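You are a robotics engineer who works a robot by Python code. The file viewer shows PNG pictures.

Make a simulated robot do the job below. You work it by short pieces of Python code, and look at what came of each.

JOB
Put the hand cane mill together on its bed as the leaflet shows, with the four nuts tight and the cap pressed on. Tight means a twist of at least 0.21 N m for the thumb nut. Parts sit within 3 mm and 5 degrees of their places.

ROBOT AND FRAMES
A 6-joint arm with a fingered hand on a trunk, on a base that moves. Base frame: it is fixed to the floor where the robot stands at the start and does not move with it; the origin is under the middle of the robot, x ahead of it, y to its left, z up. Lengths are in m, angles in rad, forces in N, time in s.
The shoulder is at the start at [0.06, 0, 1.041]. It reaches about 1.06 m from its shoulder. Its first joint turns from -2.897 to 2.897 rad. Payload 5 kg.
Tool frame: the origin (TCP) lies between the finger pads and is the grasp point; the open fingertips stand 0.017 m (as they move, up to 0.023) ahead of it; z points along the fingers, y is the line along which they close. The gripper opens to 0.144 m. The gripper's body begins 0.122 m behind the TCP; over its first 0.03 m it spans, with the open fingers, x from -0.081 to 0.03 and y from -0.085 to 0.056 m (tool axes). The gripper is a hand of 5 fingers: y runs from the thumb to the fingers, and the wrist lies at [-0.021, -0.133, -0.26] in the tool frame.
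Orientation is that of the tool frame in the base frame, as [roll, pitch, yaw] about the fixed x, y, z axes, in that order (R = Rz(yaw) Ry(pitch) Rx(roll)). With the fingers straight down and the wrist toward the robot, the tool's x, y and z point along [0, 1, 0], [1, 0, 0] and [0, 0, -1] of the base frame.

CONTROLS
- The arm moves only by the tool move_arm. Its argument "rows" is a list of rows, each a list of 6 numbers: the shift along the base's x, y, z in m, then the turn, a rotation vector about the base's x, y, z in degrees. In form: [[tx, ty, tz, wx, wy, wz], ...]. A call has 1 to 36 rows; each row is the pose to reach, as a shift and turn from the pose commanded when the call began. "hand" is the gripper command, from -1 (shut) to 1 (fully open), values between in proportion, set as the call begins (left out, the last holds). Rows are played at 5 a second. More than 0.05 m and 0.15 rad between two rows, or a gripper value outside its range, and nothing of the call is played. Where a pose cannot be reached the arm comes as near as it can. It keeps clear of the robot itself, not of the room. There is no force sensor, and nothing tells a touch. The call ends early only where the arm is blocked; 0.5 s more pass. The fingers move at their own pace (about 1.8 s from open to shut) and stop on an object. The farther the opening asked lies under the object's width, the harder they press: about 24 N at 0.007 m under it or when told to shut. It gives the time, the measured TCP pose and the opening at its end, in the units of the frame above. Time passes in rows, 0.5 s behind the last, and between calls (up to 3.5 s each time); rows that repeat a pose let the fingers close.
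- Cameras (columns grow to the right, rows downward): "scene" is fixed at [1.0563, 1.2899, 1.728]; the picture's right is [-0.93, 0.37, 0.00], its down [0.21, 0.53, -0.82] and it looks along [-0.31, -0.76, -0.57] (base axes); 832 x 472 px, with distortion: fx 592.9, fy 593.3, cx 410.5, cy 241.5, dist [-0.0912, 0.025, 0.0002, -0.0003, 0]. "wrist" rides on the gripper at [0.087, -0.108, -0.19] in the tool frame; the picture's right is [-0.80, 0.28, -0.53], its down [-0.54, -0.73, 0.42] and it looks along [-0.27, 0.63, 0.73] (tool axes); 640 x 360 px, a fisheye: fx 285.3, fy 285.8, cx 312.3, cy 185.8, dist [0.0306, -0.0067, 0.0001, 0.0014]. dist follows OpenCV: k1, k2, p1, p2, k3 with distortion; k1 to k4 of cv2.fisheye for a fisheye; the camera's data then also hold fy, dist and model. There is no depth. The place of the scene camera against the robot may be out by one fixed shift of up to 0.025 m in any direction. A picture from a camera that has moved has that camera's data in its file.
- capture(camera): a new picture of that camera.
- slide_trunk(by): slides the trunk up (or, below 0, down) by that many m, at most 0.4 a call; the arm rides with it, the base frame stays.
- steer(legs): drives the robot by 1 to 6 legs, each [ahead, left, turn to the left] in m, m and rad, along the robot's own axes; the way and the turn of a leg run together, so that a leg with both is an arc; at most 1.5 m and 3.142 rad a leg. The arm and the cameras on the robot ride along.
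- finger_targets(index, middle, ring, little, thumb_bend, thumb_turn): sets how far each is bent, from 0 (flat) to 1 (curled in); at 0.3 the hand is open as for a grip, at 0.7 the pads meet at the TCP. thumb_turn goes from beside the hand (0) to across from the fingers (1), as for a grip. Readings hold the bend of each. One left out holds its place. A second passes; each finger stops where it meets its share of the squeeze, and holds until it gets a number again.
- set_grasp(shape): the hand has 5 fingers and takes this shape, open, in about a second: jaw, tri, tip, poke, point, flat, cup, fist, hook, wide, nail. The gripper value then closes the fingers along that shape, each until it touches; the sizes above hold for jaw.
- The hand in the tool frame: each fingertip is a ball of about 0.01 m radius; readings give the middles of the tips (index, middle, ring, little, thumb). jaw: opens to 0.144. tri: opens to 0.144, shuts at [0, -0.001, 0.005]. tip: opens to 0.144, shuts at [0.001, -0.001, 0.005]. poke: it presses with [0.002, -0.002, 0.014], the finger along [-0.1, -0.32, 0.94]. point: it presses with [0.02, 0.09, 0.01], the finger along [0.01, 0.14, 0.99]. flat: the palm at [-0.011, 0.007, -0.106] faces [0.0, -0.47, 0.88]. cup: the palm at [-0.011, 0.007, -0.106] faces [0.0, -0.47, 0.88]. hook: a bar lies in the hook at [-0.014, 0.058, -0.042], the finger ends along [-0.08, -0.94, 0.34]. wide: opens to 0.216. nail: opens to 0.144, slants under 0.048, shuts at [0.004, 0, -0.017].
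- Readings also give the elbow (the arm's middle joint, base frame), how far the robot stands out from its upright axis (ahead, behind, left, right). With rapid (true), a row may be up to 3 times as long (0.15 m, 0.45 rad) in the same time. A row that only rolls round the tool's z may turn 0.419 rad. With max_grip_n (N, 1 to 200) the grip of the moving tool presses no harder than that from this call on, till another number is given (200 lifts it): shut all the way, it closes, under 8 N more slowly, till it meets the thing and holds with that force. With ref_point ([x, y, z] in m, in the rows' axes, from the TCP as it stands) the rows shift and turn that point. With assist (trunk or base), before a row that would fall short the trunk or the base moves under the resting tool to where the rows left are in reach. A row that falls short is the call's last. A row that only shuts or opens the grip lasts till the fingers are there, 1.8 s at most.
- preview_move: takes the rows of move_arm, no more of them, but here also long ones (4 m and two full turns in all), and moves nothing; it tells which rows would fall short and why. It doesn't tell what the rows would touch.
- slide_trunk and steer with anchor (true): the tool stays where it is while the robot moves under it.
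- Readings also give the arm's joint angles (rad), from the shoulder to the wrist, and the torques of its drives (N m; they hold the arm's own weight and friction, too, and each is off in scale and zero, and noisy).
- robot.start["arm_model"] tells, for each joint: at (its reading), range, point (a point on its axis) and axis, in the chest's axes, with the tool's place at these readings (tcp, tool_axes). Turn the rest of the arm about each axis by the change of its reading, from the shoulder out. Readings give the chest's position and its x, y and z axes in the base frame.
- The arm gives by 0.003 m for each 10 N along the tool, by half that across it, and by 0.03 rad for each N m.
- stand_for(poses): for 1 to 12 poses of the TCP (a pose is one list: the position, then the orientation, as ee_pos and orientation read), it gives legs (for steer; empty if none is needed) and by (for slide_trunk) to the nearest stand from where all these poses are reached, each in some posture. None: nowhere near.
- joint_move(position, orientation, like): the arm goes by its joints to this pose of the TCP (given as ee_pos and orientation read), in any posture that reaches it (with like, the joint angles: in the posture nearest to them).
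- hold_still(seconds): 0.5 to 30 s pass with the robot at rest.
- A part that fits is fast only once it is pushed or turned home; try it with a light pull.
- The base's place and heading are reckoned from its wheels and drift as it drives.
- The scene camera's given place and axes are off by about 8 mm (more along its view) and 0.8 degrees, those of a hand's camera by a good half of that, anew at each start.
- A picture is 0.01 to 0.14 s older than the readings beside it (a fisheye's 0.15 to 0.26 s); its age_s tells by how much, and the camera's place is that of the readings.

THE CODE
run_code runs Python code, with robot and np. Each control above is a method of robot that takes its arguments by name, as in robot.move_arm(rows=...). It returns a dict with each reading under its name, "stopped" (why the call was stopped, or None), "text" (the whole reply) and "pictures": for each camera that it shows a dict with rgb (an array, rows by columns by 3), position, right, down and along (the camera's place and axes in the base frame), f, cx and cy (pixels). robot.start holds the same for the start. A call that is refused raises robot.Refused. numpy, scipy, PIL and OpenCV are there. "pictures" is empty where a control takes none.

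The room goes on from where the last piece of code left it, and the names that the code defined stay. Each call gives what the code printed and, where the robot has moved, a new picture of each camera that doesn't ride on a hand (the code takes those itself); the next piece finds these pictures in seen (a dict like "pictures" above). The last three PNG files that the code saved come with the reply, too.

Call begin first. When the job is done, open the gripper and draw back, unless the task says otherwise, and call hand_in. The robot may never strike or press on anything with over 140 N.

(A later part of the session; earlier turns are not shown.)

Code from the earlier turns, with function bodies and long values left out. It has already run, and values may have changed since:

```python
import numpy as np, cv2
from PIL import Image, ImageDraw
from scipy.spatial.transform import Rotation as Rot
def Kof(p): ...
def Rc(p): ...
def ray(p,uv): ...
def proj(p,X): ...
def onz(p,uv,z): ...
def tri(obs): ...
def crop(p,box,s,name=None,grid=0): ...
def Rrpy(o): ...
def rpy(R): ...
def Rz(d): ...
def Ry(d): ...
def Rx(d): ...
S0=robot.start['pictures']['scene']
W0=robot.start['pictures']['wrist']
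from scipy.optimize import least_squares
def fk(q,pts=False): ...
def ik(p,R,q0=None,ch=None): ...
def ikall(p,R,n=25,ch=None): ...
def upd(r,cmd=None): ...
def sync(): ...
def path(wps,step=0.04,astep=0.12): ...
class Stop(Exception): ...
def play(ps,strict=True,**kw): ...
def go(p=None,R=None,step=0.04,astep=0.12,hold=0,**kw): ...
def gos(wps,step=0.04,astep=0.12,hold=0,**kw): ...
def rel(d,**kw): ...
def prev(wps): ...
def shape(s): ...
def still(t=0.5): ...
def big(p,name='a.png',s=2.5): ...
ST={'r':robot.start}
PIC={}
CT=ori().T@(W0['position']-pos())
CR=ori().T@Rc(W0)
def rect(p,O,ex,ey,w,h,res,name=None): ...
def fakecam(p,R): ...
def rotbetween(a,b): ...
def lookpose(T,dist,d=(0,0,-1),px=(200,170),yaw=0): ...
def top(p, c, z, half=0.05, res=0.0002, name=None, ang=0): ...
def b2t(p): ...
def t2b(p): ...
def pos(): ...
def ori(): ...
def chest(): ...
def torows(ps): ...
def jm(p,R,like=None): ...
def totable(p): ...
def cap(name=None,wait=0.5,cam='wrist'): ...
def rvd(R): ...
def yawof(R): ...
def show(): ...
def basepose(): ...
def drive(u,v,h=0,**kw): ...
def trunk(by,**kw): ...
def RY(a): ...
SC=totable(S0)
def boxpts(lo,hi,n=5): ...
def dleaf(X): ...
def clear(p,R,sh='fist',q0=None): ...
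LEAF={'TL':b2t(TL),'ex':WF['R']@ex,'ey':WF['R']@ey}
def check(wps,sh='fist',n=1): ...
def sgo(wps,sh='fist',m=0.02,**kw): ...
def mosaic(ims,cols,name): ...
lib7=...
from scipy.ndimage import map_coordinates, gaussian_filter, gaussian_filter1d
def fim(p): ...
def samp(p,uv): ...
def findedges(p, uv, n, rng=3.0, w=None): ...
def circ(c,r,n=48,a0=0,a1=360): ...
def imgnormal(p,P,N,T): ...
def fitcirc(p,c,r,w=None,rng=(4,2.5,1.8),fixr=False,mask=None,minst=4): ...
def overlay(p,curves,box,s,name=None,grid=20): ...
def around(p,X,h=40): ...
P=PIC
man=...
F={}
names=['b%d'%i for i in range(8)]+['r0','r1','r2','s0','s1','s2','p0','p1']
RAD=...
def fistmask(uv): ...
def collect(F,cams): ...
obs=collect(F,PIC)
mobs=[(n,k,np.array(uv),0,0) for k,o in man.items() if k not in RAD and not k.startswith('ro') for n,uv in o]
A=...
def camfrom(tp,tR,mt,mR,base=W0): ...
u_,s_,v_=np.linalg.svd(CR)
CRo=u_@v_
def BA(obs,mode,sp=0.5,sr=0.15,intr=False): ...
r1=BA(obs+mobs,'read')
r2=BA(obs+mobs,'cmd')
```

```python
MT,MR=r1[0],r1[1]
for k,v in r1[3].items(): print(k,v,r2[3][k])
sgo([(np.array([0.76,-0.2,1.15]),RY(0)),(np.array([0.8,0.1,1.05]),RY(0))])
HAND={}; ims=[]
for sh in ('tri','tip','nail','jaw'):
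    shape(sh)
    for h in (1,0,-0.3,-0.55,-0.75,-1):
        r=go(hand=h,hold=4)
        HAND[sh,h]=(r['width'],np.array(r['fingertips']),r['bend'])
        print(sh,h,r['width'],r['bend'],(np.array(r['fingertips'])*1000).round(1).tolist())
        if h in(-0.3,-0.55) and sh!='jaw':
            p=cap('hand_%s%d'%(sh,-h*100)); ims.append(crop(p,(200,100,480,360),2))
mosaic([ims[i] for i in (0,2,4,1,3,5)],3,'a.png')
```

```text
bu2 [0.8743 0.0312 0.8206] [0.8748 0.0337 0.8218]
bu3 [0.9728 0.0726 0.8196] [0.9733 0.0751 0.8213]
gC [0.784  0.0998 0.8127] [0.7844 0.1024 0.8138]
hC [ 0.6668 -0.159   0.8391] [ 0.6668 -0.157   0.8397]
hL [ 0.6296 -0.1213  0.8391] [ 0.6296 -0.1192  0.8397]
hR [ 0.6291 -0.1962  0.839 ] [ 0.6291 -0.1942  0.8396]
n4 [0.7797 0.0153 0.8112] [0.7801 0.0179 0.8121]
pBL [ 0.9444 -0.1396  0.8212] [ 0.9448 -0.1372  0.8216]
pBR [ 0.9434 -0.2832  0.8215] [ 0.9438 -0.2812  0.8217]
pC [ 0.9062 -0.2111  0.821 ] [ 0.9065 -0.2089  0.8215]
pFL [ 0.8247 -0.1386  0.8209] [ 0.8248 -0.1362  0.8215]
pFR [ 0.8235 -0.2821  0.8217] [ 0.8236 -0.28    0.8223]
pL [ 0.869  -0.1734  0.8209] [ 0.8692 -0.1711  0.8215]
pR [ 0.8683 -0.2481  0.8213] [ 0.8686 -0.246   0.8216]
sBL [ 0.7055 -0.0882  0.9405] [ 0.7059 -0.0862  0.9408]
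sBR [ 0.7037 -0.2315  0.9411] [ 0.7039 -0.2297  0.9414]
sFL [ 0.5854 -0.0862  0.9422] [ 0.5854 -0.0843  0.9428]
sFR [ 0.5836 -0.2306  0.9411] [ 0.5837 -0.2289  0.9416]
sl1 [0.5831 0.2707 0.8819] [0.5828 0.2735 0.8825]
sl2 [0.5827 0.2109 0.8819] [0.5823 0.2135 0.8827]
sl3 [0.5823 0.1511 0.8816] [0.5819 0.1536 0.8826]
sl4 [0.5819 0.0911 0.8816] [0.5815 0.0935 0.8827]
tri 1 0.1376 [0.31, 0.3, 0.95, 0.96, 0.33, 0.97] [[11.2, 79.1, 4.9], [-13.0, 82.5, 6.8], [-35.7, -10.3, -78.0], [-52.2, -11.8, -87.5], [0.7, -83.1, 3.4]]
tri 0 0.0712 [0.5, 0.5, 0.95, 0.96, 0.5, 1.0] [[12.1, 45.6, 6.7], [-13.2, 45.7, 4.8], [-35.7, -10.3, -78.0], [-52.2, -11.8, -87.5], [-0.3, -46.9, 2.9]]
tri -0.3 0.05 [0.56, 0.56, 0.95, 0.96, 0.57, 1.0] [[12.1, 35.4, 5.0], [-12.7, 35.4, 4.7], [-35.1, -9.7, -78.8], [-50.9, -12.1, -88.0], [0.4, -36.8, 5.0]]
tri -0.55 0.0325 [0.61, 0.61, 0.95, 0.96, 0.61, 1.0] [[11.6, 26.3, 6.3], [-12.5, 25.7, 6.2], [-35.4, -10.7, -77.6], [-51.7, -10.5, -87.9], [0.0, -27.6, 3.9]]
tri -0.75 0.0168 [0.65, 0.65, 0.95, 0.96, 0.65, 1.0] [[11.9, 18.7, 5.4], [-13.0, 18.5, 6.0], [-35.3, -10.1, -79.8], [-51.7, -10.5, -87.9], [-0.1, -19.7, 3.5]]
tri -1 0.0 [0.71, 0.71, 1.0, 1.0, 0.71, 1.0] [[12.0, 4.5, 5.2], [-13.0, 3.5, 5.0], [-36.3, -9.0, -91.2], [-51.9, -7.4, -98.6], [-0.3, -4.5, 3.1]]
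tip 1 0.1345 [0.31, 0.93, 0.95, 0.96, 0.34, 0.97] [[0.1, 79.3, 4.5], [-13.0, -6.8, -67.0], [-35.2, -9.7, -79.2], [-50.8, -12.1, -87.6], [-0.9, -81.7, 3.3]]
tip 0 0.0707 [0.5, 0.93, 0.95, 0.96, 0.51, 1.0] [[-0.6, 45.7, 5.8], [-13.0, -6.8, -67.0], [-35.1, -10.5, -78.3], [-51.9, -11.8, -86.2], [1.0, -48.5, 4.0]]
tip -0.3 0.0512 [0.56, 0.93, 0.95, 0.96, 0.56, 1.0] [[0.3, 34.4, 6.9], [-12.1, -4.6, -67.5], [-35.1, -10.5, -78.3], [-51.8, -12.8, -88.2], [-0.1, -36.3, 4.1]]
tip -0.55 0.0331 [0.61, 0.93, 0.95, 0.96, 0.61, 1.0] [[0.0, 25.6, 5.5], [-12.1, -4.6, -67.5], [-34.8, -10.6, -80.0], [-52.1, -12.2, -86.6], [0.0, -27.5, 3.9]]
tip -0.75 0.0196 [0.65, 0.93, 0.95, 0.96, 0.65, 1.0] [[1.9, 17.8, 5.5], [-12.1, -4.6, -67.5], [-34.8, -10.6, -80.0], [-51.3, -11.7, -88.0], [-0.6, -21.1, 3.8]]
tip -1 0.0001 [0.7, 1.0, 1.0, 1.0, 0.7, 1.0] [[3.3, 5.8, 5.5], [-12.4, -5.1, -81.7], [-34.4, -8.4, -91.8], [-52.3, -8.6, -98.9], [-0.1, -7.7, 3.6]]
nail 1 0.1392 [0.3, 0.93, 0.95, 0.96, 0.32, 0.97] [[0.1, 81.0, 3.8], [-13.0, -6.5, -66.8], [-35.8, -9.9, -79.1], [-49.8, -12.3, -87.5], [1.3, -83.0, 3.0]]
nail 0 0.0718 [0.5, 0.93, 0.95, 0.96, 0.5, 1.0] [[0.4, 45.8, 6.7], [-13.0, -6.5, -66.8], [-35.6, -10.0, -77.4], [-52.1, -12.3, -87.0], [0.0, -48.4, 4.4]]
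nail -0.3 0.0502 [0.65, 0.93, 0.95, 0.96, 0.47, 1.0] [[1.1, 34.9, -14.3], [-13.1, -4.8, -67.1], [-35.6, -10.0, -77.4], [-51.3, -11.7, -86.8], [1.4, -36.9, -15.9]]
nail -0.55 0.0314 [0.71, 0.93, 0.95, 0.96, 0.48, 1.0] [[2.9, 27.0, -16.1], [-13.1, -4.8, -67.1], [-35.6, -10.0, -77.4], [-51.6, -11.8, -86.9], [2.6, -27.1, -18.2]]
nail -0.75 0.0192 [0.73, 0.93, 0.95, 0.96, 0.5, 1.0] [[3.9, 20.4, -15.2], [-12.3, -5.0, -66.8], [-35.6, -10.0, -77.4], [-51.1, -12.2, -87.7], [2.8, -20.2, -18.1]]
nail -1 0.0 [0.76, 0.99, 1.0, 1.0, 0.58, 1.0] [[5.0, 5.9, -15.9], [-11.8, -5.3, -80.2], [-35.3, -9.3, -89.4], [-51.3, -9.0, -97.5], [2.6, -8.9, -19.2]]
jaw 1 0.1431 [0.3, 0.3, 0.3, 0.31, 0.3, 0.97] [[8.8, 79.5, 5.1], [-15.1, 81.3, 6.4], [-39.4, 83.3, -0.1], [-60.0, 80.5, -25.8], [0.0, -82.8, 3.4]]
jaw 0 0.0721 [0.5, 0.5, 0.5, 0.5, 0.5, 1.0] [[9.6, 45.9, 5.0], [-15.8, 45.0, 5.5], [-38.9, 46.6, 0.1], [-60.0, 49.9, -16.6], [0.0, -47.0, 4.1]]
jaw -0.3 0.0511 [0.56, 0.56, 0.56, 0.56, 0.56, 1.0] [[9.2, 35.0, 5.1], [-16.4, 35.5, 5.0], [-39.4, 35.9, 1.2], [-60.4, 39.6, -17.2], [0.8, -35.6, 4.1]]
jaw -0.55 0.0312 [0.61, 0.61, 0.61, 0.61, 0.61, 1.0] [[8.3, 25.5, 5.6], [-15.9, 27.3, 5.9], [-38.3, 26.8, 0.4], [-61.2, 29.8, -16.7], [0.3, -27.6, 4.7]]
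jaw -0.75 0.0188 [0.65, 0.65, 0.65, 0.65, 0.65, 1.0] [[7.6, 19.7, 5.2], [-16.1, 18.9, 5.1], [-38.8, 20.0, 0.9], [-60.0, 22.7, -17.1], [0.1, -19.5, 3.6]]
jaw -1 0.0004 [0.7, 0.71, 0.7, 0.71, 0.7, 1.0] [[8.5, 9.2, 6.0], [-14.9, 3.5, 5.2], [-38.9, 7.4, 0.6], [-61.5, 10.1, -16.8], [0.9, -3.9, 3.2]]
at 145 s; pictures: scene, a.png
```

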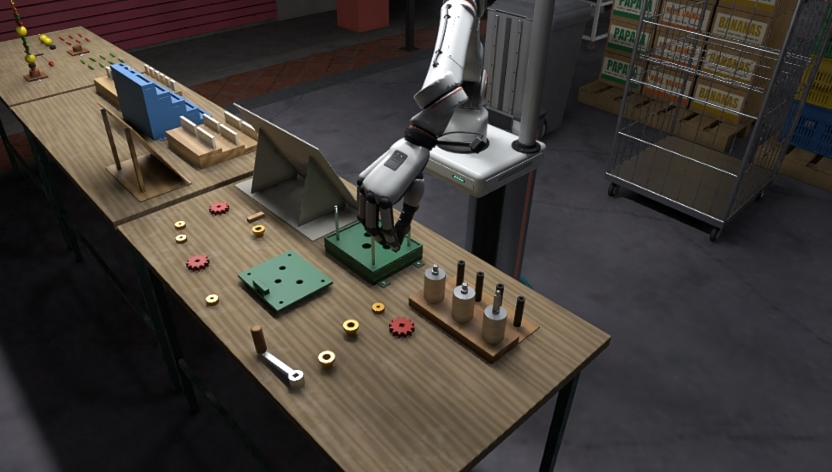

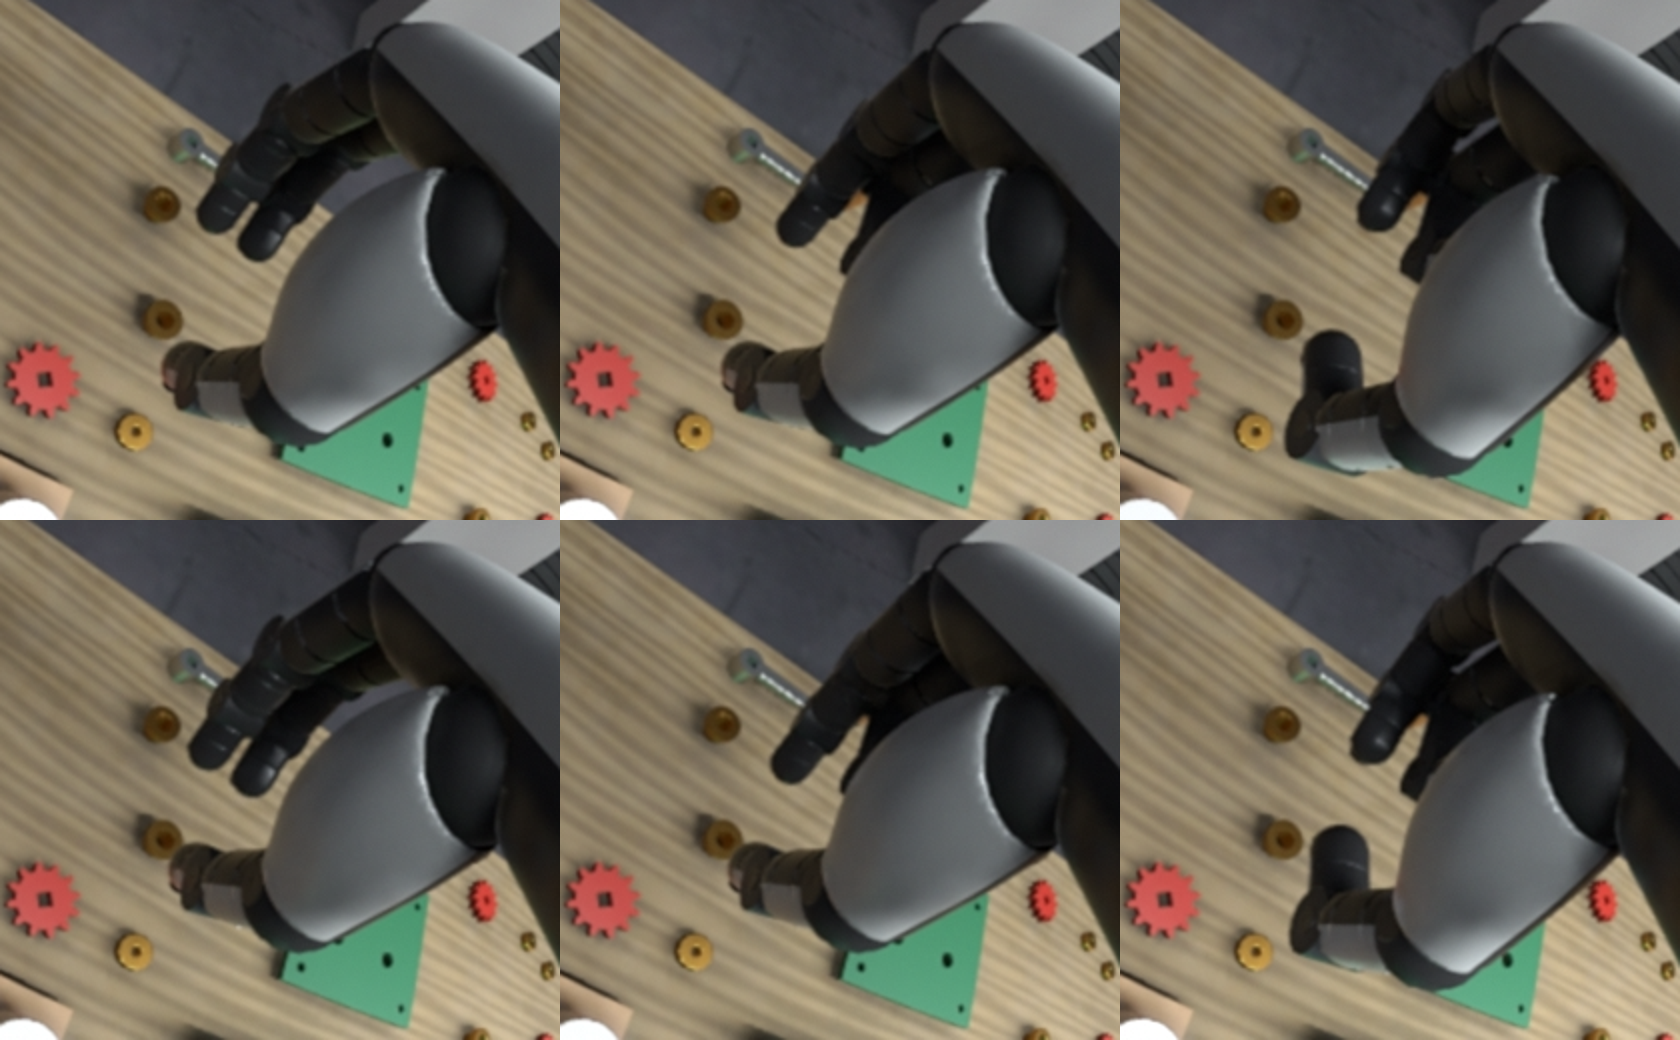

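```python
CAM=r1[4]; F.update(r1[3])
def fixcam(p):
    # camera from the mean of the two noisy pose readings and my calibrated mount
    mt0=np.array([0.088,-0.10789,-0.1895]); mR0=Rot.from_rotvec(np.radians([-0.084,-0.115,-0.042])).as_matrix()@CRo
    u,s,v=np.linalg.svd(Rc(p)); R2=u@v@mR0.T; p2=p['position']-R2@mt0
    tR=Rot.from_matrix([R2,p['tR']]).mean().as_matrix(); tp=(p2+p['tp'])/2
    c=camfrom(tp,tR,MT,MR,p); c['tp']=tp; c['tR']=tR; return c
def cyl(c,r,z,n=36): return circ([c[0],c[1],z],r,n)[0]
ims=[]
for k,ns in (('bu2',('s0','s1','s2','r2')),('bu3',('s0','s1','s2','b5'))):
    for n in ns:
        p=CAM[n]; c=F[k]
        ims.append(overlay(p,[cyl(c,.016,.8205,18),cyl(c,.007,.8205,10),cyl(c,.0115,.799,14)],around(p,c,26),8))
mosaic(ims,4,'a.png')
ims=[]
for k,uv in (('bu2',(350,326)),('bu3',(326,358)),('n4',(378,307)),('crank',(296,379)),('gC',(402,327)),('cap',(377,207)),('bu1',(258,231)),('n3',(212,299))):
    ims.append(crop(S0,(uv[0]-17,uv[1]-17,uv[0]+17,uv[1]+17),12))
mosaic(ims,4,'b.png')
```

```text
at 145 s; pictures: a.png, b.png
```

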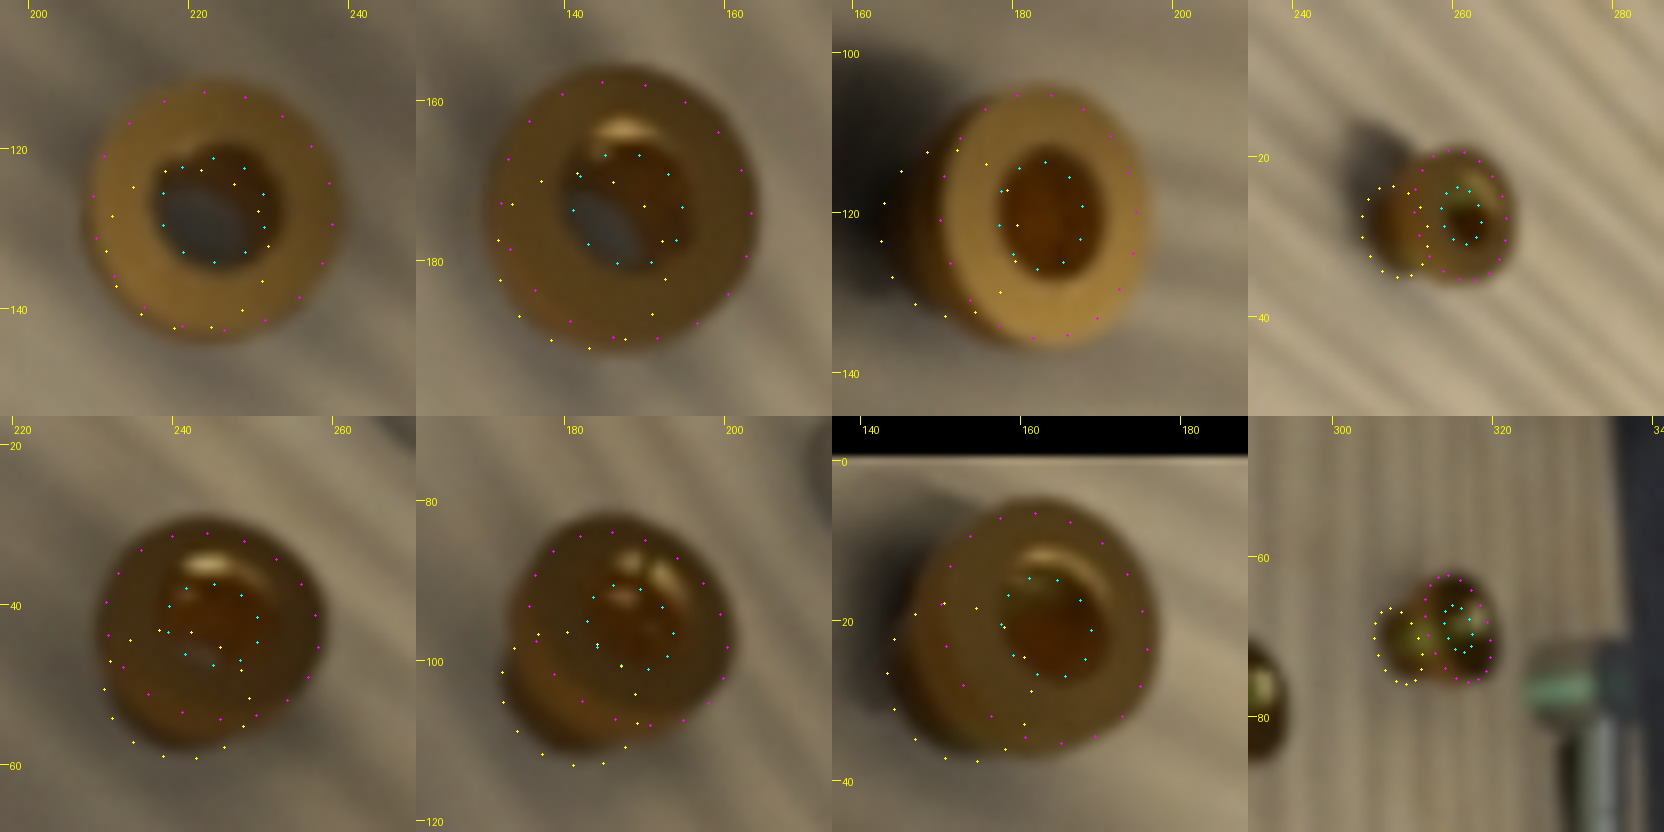

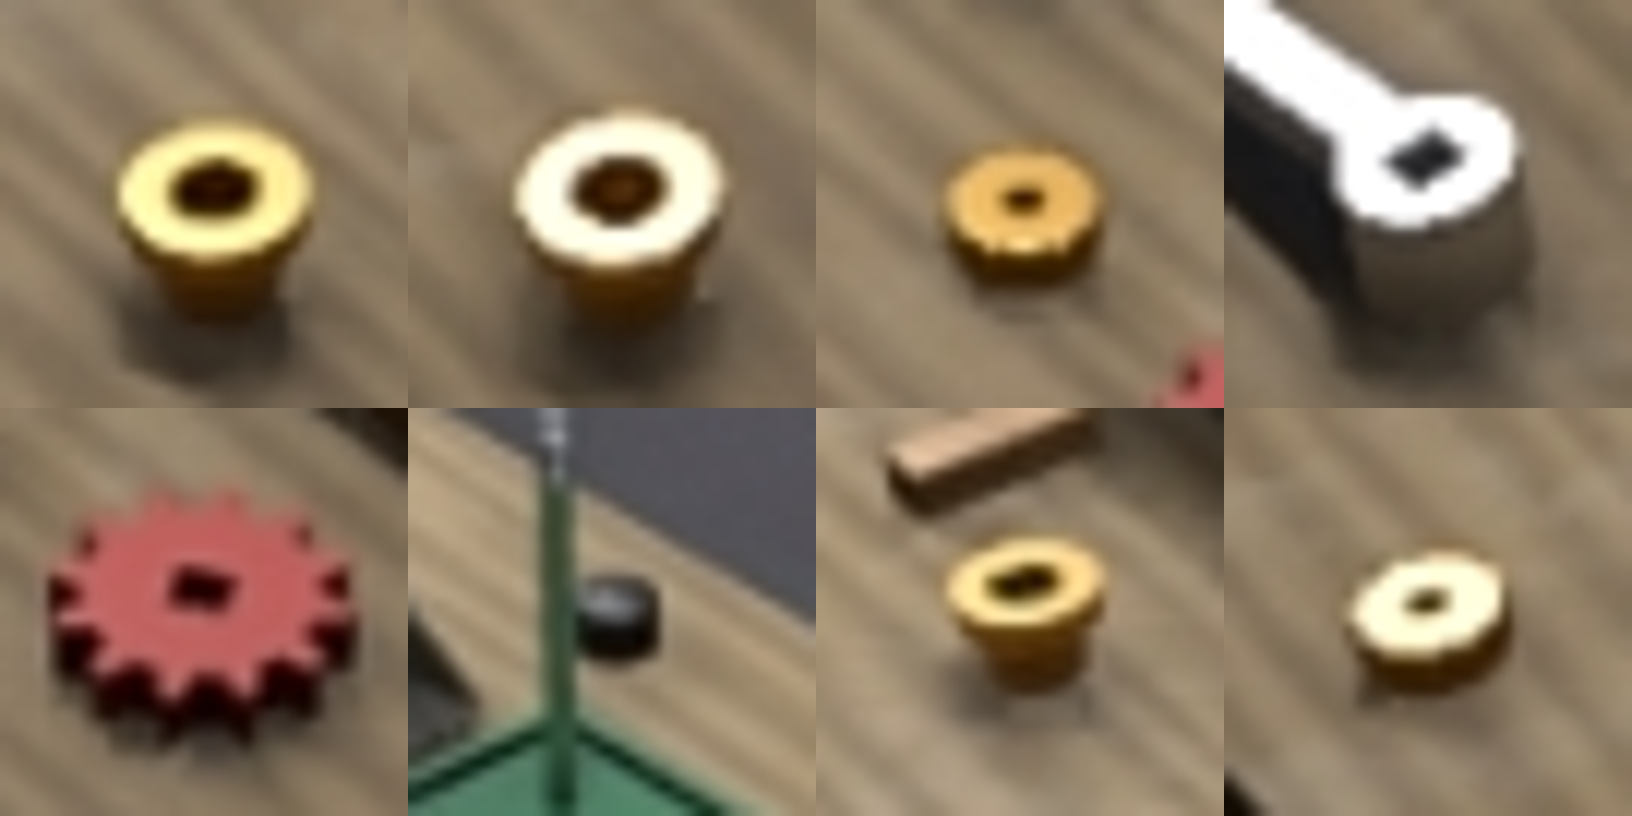

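```python
def patch(p,c,z,h=0.025,res=0.0005):
    im=top(p,c,z,h,res).astype(float).mean(2); im=np.log(im+5); return gaussian_filter(im,1.5)-gaussian_filter(im,10)
for c,prs in (((0.83,-0.03),(('s0','s1'),('s0','b5'),('s0','r0'),('s1','b0'))),((0.92,-0.04),(('s0','s1'),('s0','s2'),('s1','b5'))),((0.51,-0.06),(('b0','b5'),('b1','b4'),('b3','b0'),('r0','r1'))),((0.86,-0.38),(('p0','p1'),))):
    for a,b in prs:
        zs=np.arange(0.79,0.81,0.0005); sc=[np.corrcoef(patch(CAM[a],c,z).ravel(),patch(CAM[b],c,z).ravel())[0,1] for z in zs]
        print(c,a,b,round(zs[np.argmax(sc)],4),round(max(sc),2),round(min(sc),2))
def multicirc(cams,c,r,w=None,mask=None,its=(3,2,1.5),fixz=False,fixr=False,v=True):
    x=np.r_[c,r]*1e3; x0=x.copy()
    for g in its:
        E=[]
        for p in cams:
            P_,N=circ(x[:3]*1e-3,x[3]*1e-3); uv,n=imgnormal(p,P_,N,np.cross([0,0,1],N)); e,st=findedges(p,uv,n,g,w)
            ok=st>max(2.5,0.25*np.percentile(st,70))
            if mask: ok&=mask(p,P_,N)
            E.append((p,e[ok],n[ok],N[ok]))
        f=lambda x: np.concatenate([((proj(p,x[:3]*1e-3+x[3]*1e-3*N)-e)*n).sum(1) for p,e,n,N in E if len(e)]+[[(x[2]-x0[2])*(100 if fixz else 1e-3),(x[3]-x0[3])*(100 if fixr else 1e-3)]])
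        s=least_squares(f,x,loss='cauchy',f_scale=0.35); x=s.x
    if v: print('  circle',x.round(2),'res',np.median(np.abs(s.fun)).round(2),len(s.fun))
    return x[:3]*1e-3,x[3]*1e-3
def farside(p,P_,N,th=-0.1):
    d=P_-p['position']; d/=np.linalg.norm(d,axis=1)[:,None]; return (d*N).sum(1)>th
C=lambda *ns:[CAM[n] for n in ns]
print('bush2'); multicirc(C('s0','s1','s2','r0','r2'),F['bu2'],.0175,mask=farside); multicirc(C('s0','s1','s2'),F['bu2'],.0085,(1,1,0))
print('bush3'); multicirc(C('s0','s1','s2','r0'),F['bu3'],.0175,mask=farside)
print('nut'); multicirc(C('s0','s1','s2','r0','r1','r2'),F['n4'],.015,mask=farside); multicirc(C('s0','s1','s2','r0','r1','r2'),F['n4'],.004,(1,1,0))
for k in ('ro1','ro2','ro3'):
    print(k); F[k],_=multicirc(C('r0','r1','r2'),[F[k][0],F[k][1],0.896],.025,(0,0,-1),its=(5,3,2,1.5))
print('sleeve'); multicirc(C('r0','r1','r2'),F['sl3'],.008,mask=farside)
print('holes')
for k in ('hL','hC','hR'): multicirc(C(*['b%d'%i for i in range(8)]),F[k],.012,(0,1,0))
```

```text
(0.83, -0.03) s0 s1 0.797 0.99 0.88
(0.83, -0.03) s0 b5 0.7995 0.74 -0.61
(0.83, -0.03) s0 r0 0.799 0.98 0.3
(0.83, -0.03) s1 b0 0.8025 0.99 0.75
(0.92, -0.04) s0 s1 0.7985 0.95 0.84
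(0.92, -0.04) s0 s2 0.802 0.96 0.9
(0.92, -0.04) s1 b5 0.7995 0.95 -0.6
(0.51, -0.06) b0 b5 0.8 0.99 -0.08
(0.51, -0.06) b1 b4 0.8 0.98 0.94
(0.51, -0.06) b3 b0 0.806 0.99 0.56
(0.51, -0.06) r0 r1 0.7995 0.96 -0.11
(0.86, -0.38) p0 p1 0.801 0.98 0.9
bush2
  circle [874.19  31.56 823.25  16.84] res 0.12 144
  circle [874.14  31.08 822.81   8.64] res 0.15 144
bush3
  circle [973.04  73.11 823.15  16.74] res 0.12 112
nut
  circle [779.82  15.76 811.53  14.16] res 0.27 206
  circle [779.73  15.42 810.5    4.1 ] res 0.21 267
ro1
  circle [672.46 269.81 895.96  23.94] res 0.23 107
ro2
  circle [672.31 180.3  895.14  24.19] res 0.13 114
ro3
  circle [671.66  90.47 895.11  24.16] res 0.12 121
sleeve
  circle [582.25 151.06 881.16   4.4 ] res 0.07 97
holes
  circle [ 629.61 -121.29  838.92   12.29] res 0.12 386
  circle [ 666.8  -159.04  839.07   12.23] res 0.11 379
  circle [ 629.05 -196.11  839.09   12.2 ] res 0.12 382
at 145 s; pictures: none, as the robot has not moved
```

```python
ZT=0.7995
F['bu2']=np.array([0.8742,0.0313,0.823]); F['bu3']=np.array([0.9730,0.0731,0.823]); F['n4']=np.array([0.7798,0.0156,0.8113])
sp={'hL':(386.5,246),'hC':(366,245.3),'hR':(368,234),'pL':(299,281.3),'pC':(277.5,280.5),'pR':(282,267.5),'pFL':(322.3,280.3),'pBL':(280.7,302),'pBR':(248.7,273.3),'pFR':(289,254.5),
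 'sl1':(520.5,297.7),'sl2':(499.7,285),'sl3':(479.7,273),'sl4':(460.7,261.5),'bu2':(350.3,324),'bu3':(326,356.3),'n4':(377.7,306.2),'gC':(401.3,324.4),'ro1':(495,311.5),'ro2':(463.7,291.5),'ro3':(434.5,272.7),'sFL':(409,211.5),'sBL':(372,229.5),'sFR':(371.7,190),'sBR':(335.3,205.7)}
def movecam(p,x):
    c=dict(p); R=Rot.from_rotvec(np.radians(x[3:6])).as_matrix(); c['position']=p['position']+x[:3]*1e-3
    for k in('right','down','along'): c[k]=R@p[k]
    return c
ks=list(sp); s=least_squares(lambda x:(proj(movecam(SC,x),np.array([F[k] for k in ks]))-np.array([sp[k] for k in ks])).ravel(),np.zeros(6),loss='soft_l1',f_scale=0.4)
print(s.x,dict(zip(ks,s.fun.reshape(-1,2).round(1).tolist())))
SCc=movecam(SC,s.x); SCc.pop('_f',None)
def scene(wait=0):
    if wait: still(wait)
    p=dict(SCc); p['rgb']=robot.capture(camera='scene')['pictures']['scene']['rgb']; return p
for k,uv,z in (('bu1',(258.3,228.7),.823),('n3',(211.7,298.3),.8113),('n1',(179.7,223.7),.8113),('n2',(180.7,237.3),.8113),('gA',(218.7,206),.812),('gB',(197.3,260.3),.812),('cap',(377,205),.812),('wedge',(255.5,216),.811),('hub',(295.3,374.5),.824)):
    F[k]=onz(SCc,uv,z); print(k,F[k])
Hc=np.array([0.68,0.18,1.17]); d=SCc['position']-Hc; d/=np.linalg.norm(d); print(d)
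dn=np.array([0,0,-1.]); dn-=d*(d@dn); dn/=np.linalg.norm(dn)
HV={}
for n,(x,y) in {'+x':(d,np.cross(dn,d)),'-x':(-d,np.cross(dn,-d)),'+y':(np.cross(d,dn),d)}.items():
    R=np.c_[x,y,dn]; HV[n]=(Hc+dn*0.05,R); print(n,proj(SCc,HV[n][0]),ik(*HV[n]),check([HV[n]],'jaw'))
```

```text
[-0.7287 10.7026 -1.5242  0.9146  0.3562  0.0626] {'hL': [0.1, 0.0], 'hC': [0.1, 0.1], 'hR': [-0.1, -0.1], 'pL': [-0.0, 0.1], 'pC': [-0.1, 0.1], 'pR': [-0.0, -0.1], 'pFL': [-0.1, 0.0], 'pBL': [-0.1, -0.3], 'pBR': [-0.1, 0.1], 'pFR': [0.2, -0.3], 'sl1': [0.0, 0.0], 'sl2': [-0.0, 0.1], 'sl3': [0.1, 0.1], 'sl4': [0.2, 0.2], 'bu2': [0.0, 0.3], 'bu3': [0.2, 0.0], 'n4': [0.1, -0.3], 'gC': [-0.2, 0.1], 'ro1': [0.0, -0.4], 'ro2': [-0.1, -0.1], 'ro3': [0.0, 0.1], 'sFL': [-0.1, -0.2], 'sBL': [-0.2, 0.1], 'sFR': [-0.0, 0.0], 'sBR': [0.0, 0.2]}
bu1 [ 0.8199 -0.4374  0.823 ]
n3 [ 1.0537 -0.2713  0.8113]
n1 [ 0.9632 -0.6271  0.8113]
n2 [ 0.9919 -0.5615  0.8113]
gA [ 0.8342 -0.6367  0.812 ]
gB [ 1.008  -0.4326  0.812 ]
cap [ 0.4856 -0.3251  0.812 ]
wedge [ 0.7821 -0.5164  0.811 ]
hub [1.0502 0.0722 0.824 ]
[0.6778 0.5534 0.4841]
+x [468.159 208.608] (array([-0.9904,  0.3964,  0.    ,  1.4874, -1.2407,  1.3751,  1.9736]), np.float64(1.8535927585347493e-09)) {'hand': 0.354, 'wrist': 0.392, 'cam': 0.517, 'arm': 0.393, 'lowz': 1.037, 'ik': 0.0}
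-x [468.159 208.608] (array([-0.5268,  0.4399,  0.    ,  1.3734, -1.9542, -1.307 ,  1.3029]), np.float64(2.949974228472601e-09)) {'hand': 0.321, 'wrist': 0.365, 'cam': 0.339, 'arm': 0.353, 'lowz': 1.035, 'ik': 0.0}
+y [468.159 208.608] (array([-0.7251,  0.1166,  0.    ,  1.9983,  0.308 , -0.1503, -0.2159]), np.float64(8.972434402383941e-14)) {'hand': 0.338, 'wrist': 0.382, 'cam': 0.492, 'arm': 0.378, 'lowz': 1.038, 'ik': 0.0007}
at 145 s; pictures: none, as the robot has not moved
```

```python
shape('tri'); go(hand=-0.5,hold=3)
def toolgrid(p,plane,name=None,s=5):
    tp,tR=pos(),ori(); a=np.arange(-0.16,0.121,0.02); b=np.arange(-0.28,0.041,0.02)
    ea={'y':tR[:,1],'x':tR[:,0]}[plane]
    im=rect(p,tp-0.2*ea-0.32*tR[:,2],ea,tR[:,2],0.34,0.37,0.0004)
    im=(np.clip(im/255.,0,1)**0.65*255).astype(np.uint8)
    I=Image.fromarray(im); d=ImageDraw.Draw(I)
    for x in np.arange(-0.18,0.131,0.02):
        d.text(((x+0.2)/0.0004-8,2),'%d'%round(x*1000),fill=(255,255,0))
        for z in np.arange(-0.30,0.041,0.02):
            u,v=(x+0.2)/0.0004,(z+0.32)/0.0004; d.ellipse([u-1.5,v-1.5,u+1.5,v+1.5],fill=(255,0,255))
    for z in np.arange(-0.30,0.041,0.02): d.text((2,(z+0.32)/0.0004-5),'%d'%round(z*1000),fill=(255,255,0))
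    return I
sgo([(np.array([0.75,0.12,1.14]),None),HV['+x']],'jaw'); I1=toolgrid(scene(0.5),'y')
R=Rot.from_rotvec(0.5*Rot.from_matrix(HV['+y'][1]@RY(39).T).as_rotvec()).as_matrix()@RY(39)
sgo([(HV['+y'][0],R)],'jaw'); I2=toolgrid(scene(0.5),'x'); show()
mosaic([I1,I2],2,'a.png')
```

```text
t 156.0 pos [0.6989 0.1939 1.1278] err mm [ 0.1 -1.4  1.5] rot err [-0.08 -0.28 -0.28] yaw 38.9 w 0.0356 q [-0.72  0.18  0.    1.77 -0.2   0.33  0.05]
at 156 s; pictures: scene, a.png
```

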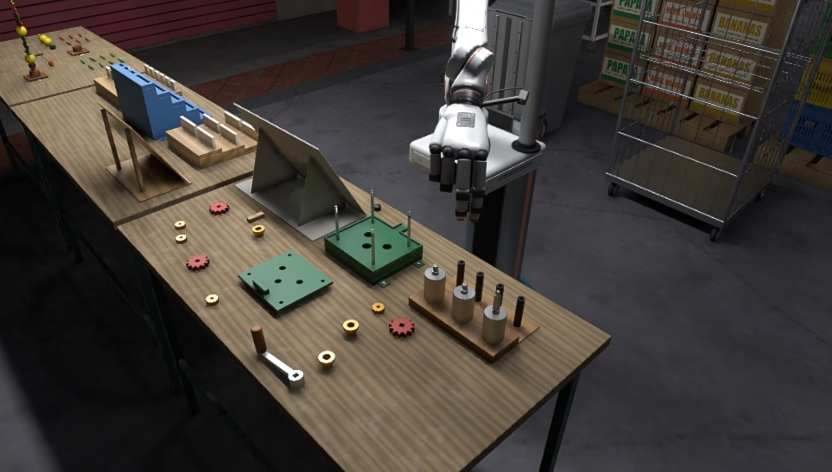

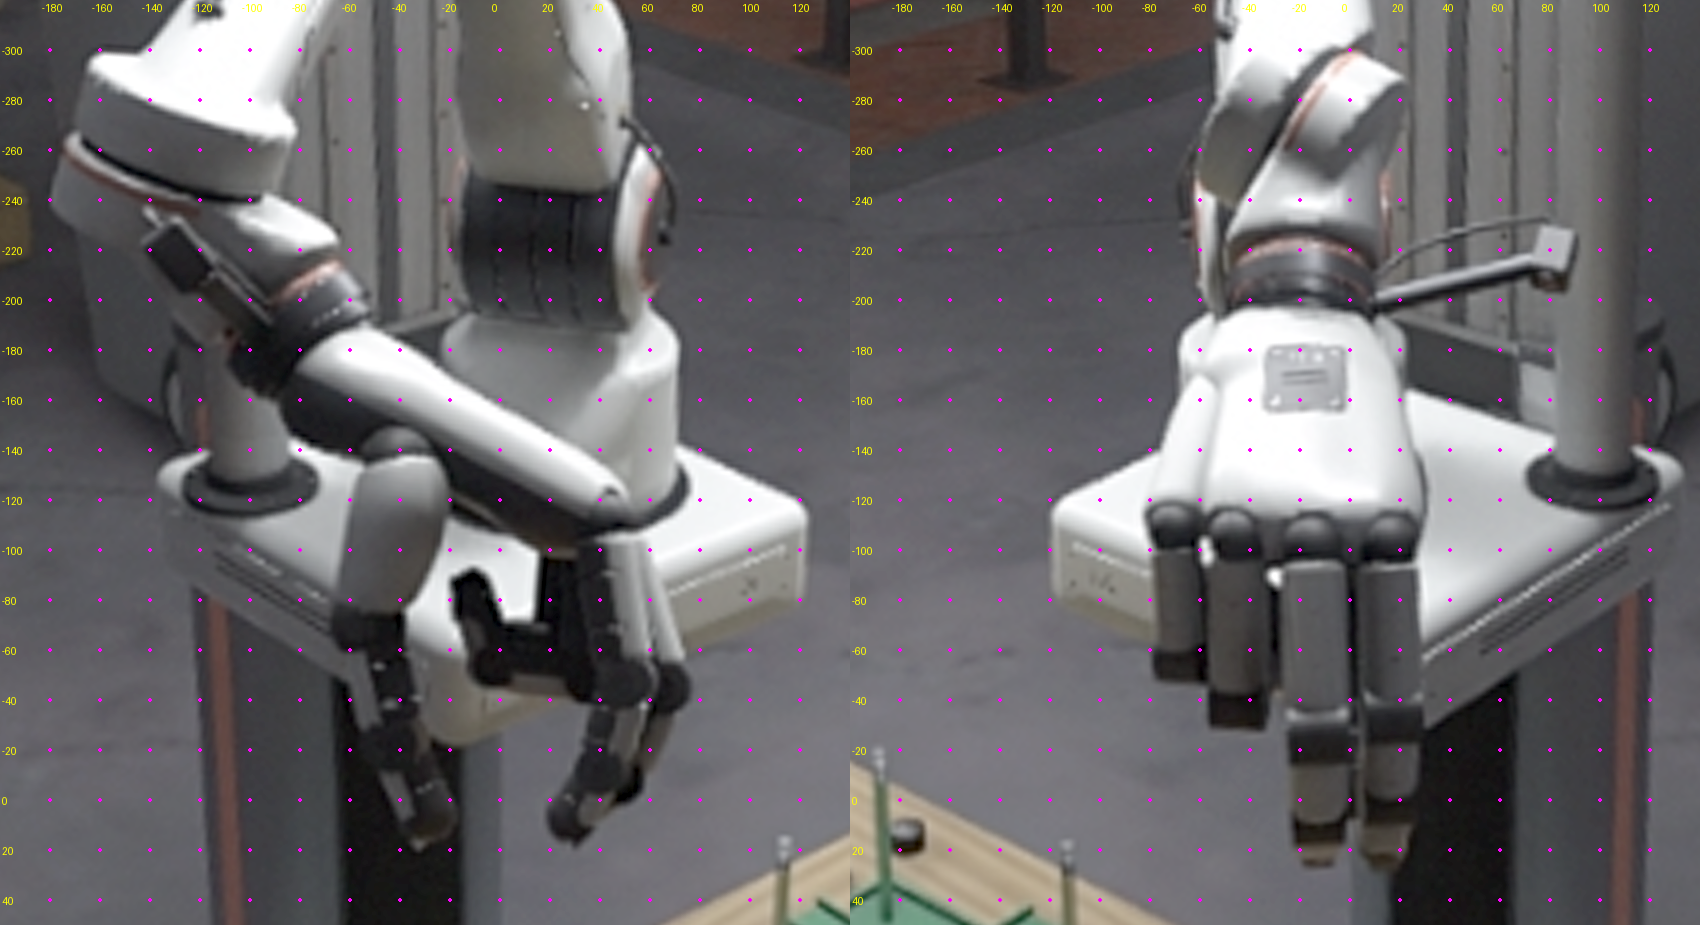

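```python
lib8=r'''
def chain(pts,n=4):
    pts=np.array(pts,float); return np.vstack([np.linspace(a,b,n,endpoint=False) for a,b in zip(pts[:-1],pts[1:])]+[pts[-1:]])
def handmodel(sh='tri',w=0.036):
    d=(w-0.036)/2*1000
    th=chain([(0,-33-d,13,5),(0,-29-d,4,11),(0,-42-d*.9,-22,12),(0,-52-d*.6,-68,14),(8,-42,-125,20)])
    ix=lambda x: chain([(x,31+d,13,5),(x,28+d,6,10),(x+2,44+d*.9,-12,10.5),(x+4,54+d*.5,-48,12),(16,42,-112,13)])
    md=chain([(-13,31+d,13,5),(-13,28+d,5,10),(-14,48+d*.9,-8,10.5),(-15,64+d*.5,-46,12),(-16,45,-112,13)])
    mdc=chain([(-16,45,-112,13),(-15,46,-45,12),(-14,8,-45,11),(-13,-6,-67,10)])
    rg=chain([(-44,40,-112,13),(-43,40,-48,12),(-38,0,-55,11),(-35,-10,-79,10)])
    lt=chain([(-68,35,-115,13),(-64,33,-60,12),(-56,0,-63,11),(-52,-12,-88,10)])
    palm=np.vstack([chain([(x,35,-118,19),(x*.9,-20,-142,22),(-21+(x+21)*.4,-70,-175,24)]) for x in(-63,-38,-14,11)])
    wr=chain([(-21,-75,-190,34),(-21,-133,-260,50)]); cam=chain([(10,-85,-185,9),(87,-115,-200,10)]); cam=np.vstack([cam,[[90,-115,-200,26]]])
    if sh=='tri': parts=[th,ix(12),md,rg,lt]
    elif sh=='tip': parts=[th,ix(0),mdc,rg,lt]
    elif sh=='nail': parts=[chain([(2,-22-d,-8,2),(2,-29-d,-17,11),(0,-55-d*.8,-32,12),(0,-62-d*.5,-72,14),(8,-42,-125,20)]),chain([(2,22+d,-8,2),(2,29+d,-16,10),(3,46+d*.9,-28,10.5),(6,66+d*.5,-55,12),(16,42,-112,13)]),mdc,rg,lt]
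    elif sh=='jaw': parts=[th,ix(9),md+[-3,0,0,0],chain([(-39,31+d,8,5),(-39,28+d,0,10),(-41,46+d*.9,-14,10.5),(-43,60+d*.5,-50,12),(-44,40,-112,13)]),chain([(-60,32+d,-17,10),(-63,46+d*.9,-32,10.5),(-66,54+d*.5,-62,12),(-68,35,-115,13)])]
    return np.vstack(parts+[palm,wr,cam])*1e-3
def sdcyl(X,c,r,z0,z1):
    a=np.hypot(X[:,0]-c[0],X[:,1]-c[1])-r; b=np.maximum(z0-X[:,2],X[:,2]-z1)
    return np.minimum(np.maximum(a,b),0)+np.hypot(np.maximum(a,0),np.maximum(b,0))
def sdbox(X,lo,hi):
    q=np.maximum(np.array(lo)-X,X-np.array(hi)); return np.linalg.norm(np.maximum(q,0),axis=1)+np.minimum(q.max(1),0)
def sdist(X,skip=()):
    D={}
    for k,o in OBS.items():
        if any(k.startswith(s) for s in skip): continue
        D[k]=sdcyl(X,*o[1:]) if o[0]=='c' else sdbox(X,*o[1:])
    D['leaf']=dleaf(X)-0.003
    return D
def hclear(p,R,sh='tri',w=0.036,skip=(),extra=None):
    H=handmodel(sh,w)
    if extra is not None: H=np.vstack([H,extra])
    D=sdist(H[:,:3]@R.T+p,skip); m={k:(v-H[:,3]).min() for k,v in D.items()}; k=min(m,key=m.get)
    return round(float(m[k]),4),k
def aclear(q):
    _,_,P=fk(q,True); c,Cx=chest(); P=P@Cx.T+c
    A=np.vstack([np.linspace(P[3],P[5],12),np.linspace(P[5],P[6],3)])
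    return float(dleaf(A).min()-0.06)
def pcheck(wps,sh='tri',w=0.036,skip=(),extra=None):
    ps=path(wps,0.015,0.1); q=np.array(ST['r']['joint angles']); best=(9,''); ike=0; ac=9; dq=0
    for i,(p,R) in enumerate(ps):
        best=min(best,hclear(p,R,sh,w,skip,extra))
        if i%2==0 or i==len(ps)-1:
            q2,e=ik(p,R,q); dq=max(dq,np.abs(q2-q).max()); q=q2; ike=max(ike,e); ac=min(ac,aclear(q))
    return best,round(float(ike),4),round(ac,3),round(float(dq),2),q.round(2)
def mv(wps,m=0.008,skip=(),extra=None,w=None,**kw):
    sh=ST['r']['shape']; sh=sh if sh in('tri','tip','nail','jaw') else 'tri'
    c=pcheck(wps,sh,ST['r']['width'] if w is None else w,skip,extra)
    if c[0][0]<m or c[1]>0.002 or c[2]<0.015: raise Stop('unsafe %s'%(c,))
    return gos(wps,**kw)
def hv(w): return float(np.clip(w/0.072-1,-1,1))
def grip(w,n=1,**kw): return play([(ST['p'],ST['R'])]*n,hand=hv(w),**kw)
def P3(c,z): return np.array([c[0],c[1],z])
'''
exec(lib8); open('lib8.py','w').write(lib8)
l=PIC['b1']; 
OBS={'table':('b',(0.45,-0.72,0.7),(1.11,0.47,ZT)),'bed':('b',(0.56,-0.26,0.79),(0.73,-0.058,0.839)),'plate':('b',(0.808,-0.30,0.79),(0.96,-0.122,0.8215)),'rack':('b',(0.63,0.05,0.79),(0.715,0.31,0.825))}
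for k in('sFL','sBL','sFR','sBR'): OBS[k]=('c',F[k],0.004,0.8,0.942)
for k in('sl1','sl2','sl3','sl4'): OBS[k]=('c',F[k],0.008,0.8,0.882)
for k in('ro1','ro2','ro3'): OBS[k]=('c',F[k],0.024,0.8,0.896); OBS[k+'s']=('c',F[k],0.008,0.8,0.965 if k=='ro1' else 0.92)
for k in('bu1','bu2','bu3'): OBS[k]=('c',F[k],0.017,0.8,0.823)
for k in('n1','n2','n3','n4'): OBS[k]=('c',F[k],0.014,0.8,0.812)
for k in('gA','gB','gC'): OBS[k]=('c',F[k],0.031,0.8,0.812)
OBS['cap']=('c',F['cap'],0.011,0.8,0.815); OBS['wedge']=('b',(0.755,-0.525,0.8),(0.81,-0.508,0.812))
OBS['crank']=('b',(1.035,-0.06,0.8),(1.065,0.088,0.825)); OBS['crankh']=('c',(1.05,-0.045),0.012,0.8,0.885)
print('leaf corner',tri([(CAM['b1'],(103,196)),(CAM['b0'],(174,294)),(CAM['b3'],(108,151))]),LEAF['TL']+0.3*LEAF['ey'])
print('leaf top',tri([(CAM['p1'],(153,340)),(SCc,(318,148.5))]),LEAF['TL'])
for k in('hL','hC','hR'):
    print(k,[(y,)+hclear(P3(F[k],0.858),RY(y),'tri',0.046,('bed','table')) for y in range(-120,151,15)])
```

```text
leaf corner (array([ 0.5292, -0.3282,  0.7756]), [array([0.1, 0.8]), array([-1.2, -1.2]), array([-0.9,  0.4])]) [ 0.5401 -0.3168  0.8011]
leaf top (array([ 0.685 , -0.3173,  1.0639]), [array([-0.2,  0.8]), array([-0.3,  0.1])]) [ 0.6879 -0.3134  1.0622]
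hL [(-120, -0.0116, 'sFL'), (-105, -0.0025, 'sFL'), (-90, 0.0107, 'sFL'), (-75, 0.0168, 'sFL'), (-60, 0.003, 'sFL'), (-45, -0.0114, 'sFL'), (-30, -0.012, 'sFL'), (-15, 0.0009, 'sFL'), (0, 0.0098, 'sBL'), (15, 0.0096, 'sBL'), (30, 0.0007, 'sBL'), (45, 0.0025, 'sBL'), (60, 0.0107, 'sBL'), (75, 0.0016, 'sBL'), (90, -0.0056, 'sBL'), (105, 0.0016, 'sFL'), (120, -0.0114, 'sFL'), (135, -0.0065, 'sFL'), (150, -0.0092, 'sFL')]
hC [(-120, 0.0078, 'sBL'), (-105, 0.0122, 'sBL'), (-90, 0.0104, 'sBR'), (-75, 0.0071, 'sBR'), (-60, 0.0023, 'sBR'), (-45, -0.0011, 'sBR'), (-30, 0.0118, 'sBR'), (-15, 0.005, 'sBR'), (0, -0.008, 'sBR'), (15, 0.0035, 'sBR'), (30, 0.0106, 'sBR'), (45, 0.006, 'sBL'), (60, 0.0061, 'sBL'), (75, -0.0034, 'sBL'), (90, 0.0035, 'leaf'), (105, 0.0056, 'sBL'), (120, -0.0069, 'sBL'), (135, -0.0194, 'leaf'), (150, 0.0083, 'sBL')]
hR [(-120, -0.0091, 'sFR'), (-105, -0.0066, 'sFR'), (-90, -0.0106, 'sFR'), (-75, -0.0068, 'sFR'), (-60, -0.0134, 'sFR'), (-45, -0.0114, 'sFR'), (-30, -0.0026, 'sFR'), (-15, -0.0012, 'sBR'), (0, 0.0059, 'sBR'), (15, 0.0036, 'sFR'), (30, -0.0107, 'sFR'), (45, -0.012, 'sFR'), (60, 0.0007, 'sFR'), (75, 0.0129, 'sFR'), (90, 0.0002, 'leaf'), (105, -0.0124, 'leaf'), (120, -0.0005, 'leaf'), (135, 0.0053, 'leaf'), (150, -0.027, 'leaf')]
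at 156 s; pictures: none, as the robot has not moved
```

```python
LEAF['TL']=np.array([0.686,-0.315,1.063])
def bestyaw(c,z0,z1,sh='tri',w=0.046,skip=('bed','table'),ys=range(-120,151,3),n=4,Rf=RY,extra=None,off=np.zeros(3)):
    out=[]
    for y in ys:
        R=Rf(y); out.append((min(hclear(P3(c,z)-R@off,R,sh,w,skip,extra) for z in np.linspace(z0,z1,7)),y))
    loc=[o for i,o in enumerate(out) if (i==0 or o[0][0]>=out[i-1][0][0]) and (i==len(out)-1 or o[0][0]>out[i+1][0][0])]
    return sorted(loc,reverse=True)[:n]
for k in('hL','hC','hR'): print(k,bestyaw(F[k],0.86,0.96))
print(bestyaw(F['bu2'],0.826,0.9,skip=('bu2','table')))
grip(0.052,2)
mv([(np.array([0.8,0.08,1.05]),RY(0)),(P3(F['bu2'],0.93),RY(0)),(P3(F['bu2'],0.865),None)]); show()
p=fixcam(cap('h1'))
c,r,res,fr=fitcirc(p,F['bu2'],.017,mask=lambda P_,N,uv:farside(p,P_,N)); print(c,r,res,fr)
overlay(p,[cyl(c,r,c[2]),cyl(c,.0085,c[2],16)],(220,170,380,330),6,'a.png');
```

```text
hL [((0.0194, 'sFL'), -78), ((0.0126, 'sBL'), 57), ((0.0114, 'sBL'), -3), ((0.0111, 'sBL'), 18)]
hC [((0.0154, 'sBL'), -99), ((0.0118, 'sBR'), -30), ((0.0107, 'sBL'), 33), ((0.0096, 'sBR'), -69)]
hR [((0.0149, 'sBR'), 78), ((0.0124, 'leaf'), 129), ((0.0121, 'sFR'), 6), ((0.0031, 'sFR'), -24)]
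[((0.057, 'gC'), -93), ((0.049, 'gC'), 81), ((0.0394, 'gC'), -18), ((0.033, 'bu3'), 18)]
t 160.1 pos [0.8722 0.0289 0.8659] err mm [-2.  -2.4  0.9] rot err [-0.23 -0.09  0.27] yaw 0.3 w 0.0499 q [-0.47  0.77  0.    1.47 -0.87  0.48  0.96] 
[0.8745 0.0315 0.823 ] 0.016731772058279817 0.07655807740228572 0.5625
at 161 s; pictures: scene, a.png
```

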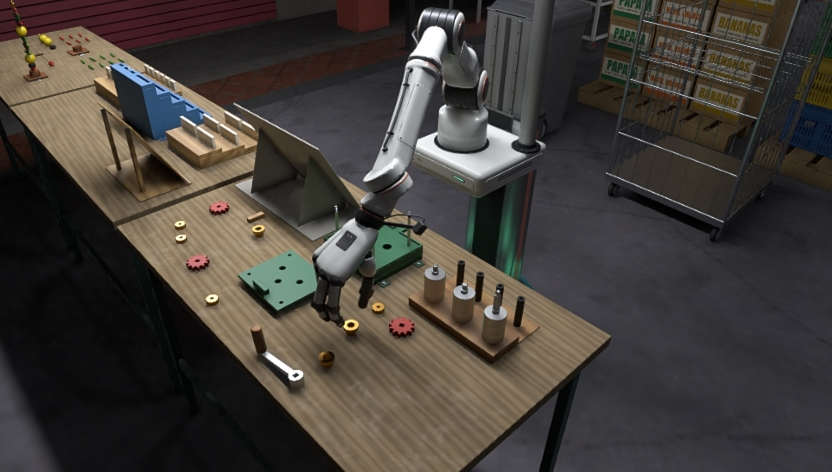

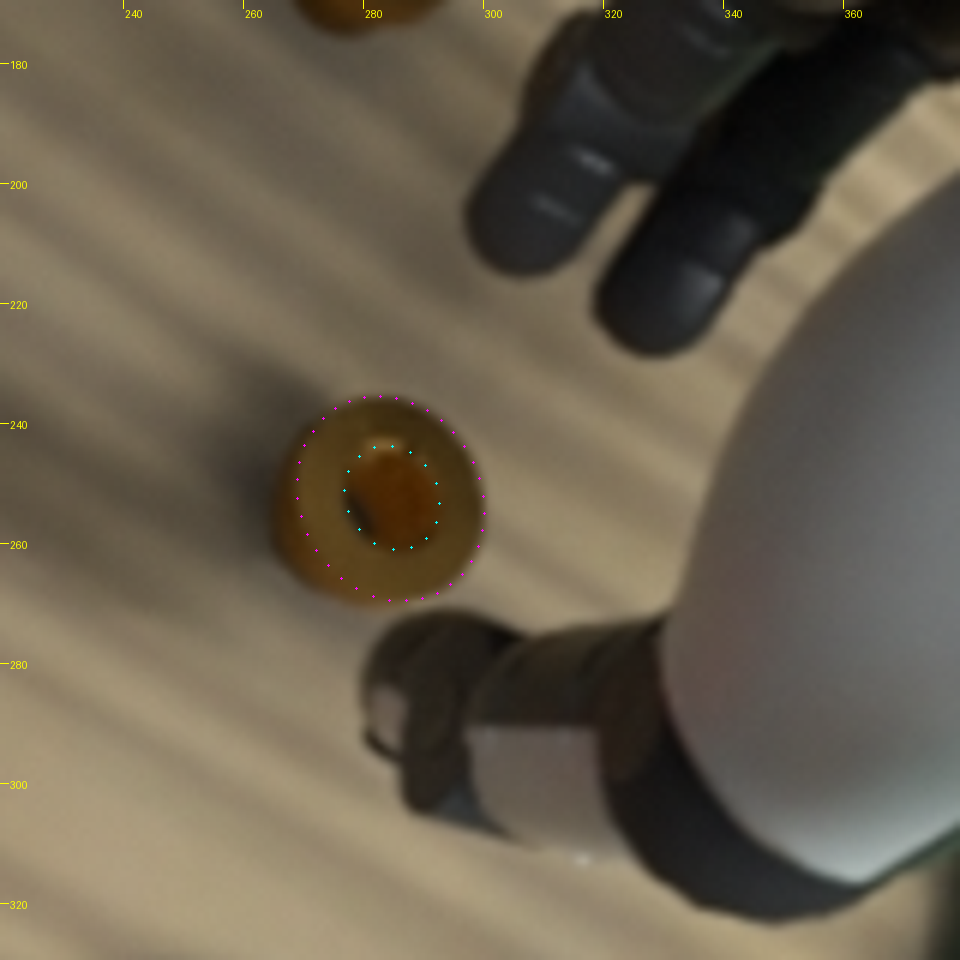

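```python
ST['p']=ST['p']+np.array([0,-0.00185,0.00025])
def intool(p,X): return p['tR'].T@(np.array(X)-p['tp'])
print(intool(p,c)*1e3, p['tp'])
OFF=np.array([-0.0004,0.001,0])
d=p['tR']@(intool(p,c)-OFF); d[2]=0
tgt=ST['p']+d; tgt[2]=0.8258
go(tgt,step=0.015); show()
p=fixcam(cap('h2')); c,r,res,fr=fitcirc(p,F['bu2'],.0168,fixr=True,mask=lambda P_,N,uv:farside(p,P_,N)); print(c,res,fr,intool(p,c)*1e3,p['tp'])
I1=overlay(p,[cyl(c,r,c[2]),cyl(c,.0085,c[2],16),np.array(ST['r']['fingertips'])@p['tR'].T+p['tp']],(250,170,370,310),6)
mosaic([I1,crop(scene(),(310,270,390,350),10)],2,'a.png')
```

```text
[ 3.432   1.6134 42.0488] [0.8728 0.0282 0.8651]
t 161.7 pos [0.8738 0.0321 0.8254] err mm [-1.1 -1.  -0.4] rot err [-0.23 -0.09  0.27] yaw 0.3 w 0.0499 q [-0.48  0.84  0.    1.45 -0.95  0.44  1.08] 
[0.874  0.0319 0.823 ] 0.09404552009887107 0.6041666666666666 [-0.1813  0.4301  2.8057] [0.8736 0.0321 0.8258]
at 162 s; pictures: scene, a.png
```

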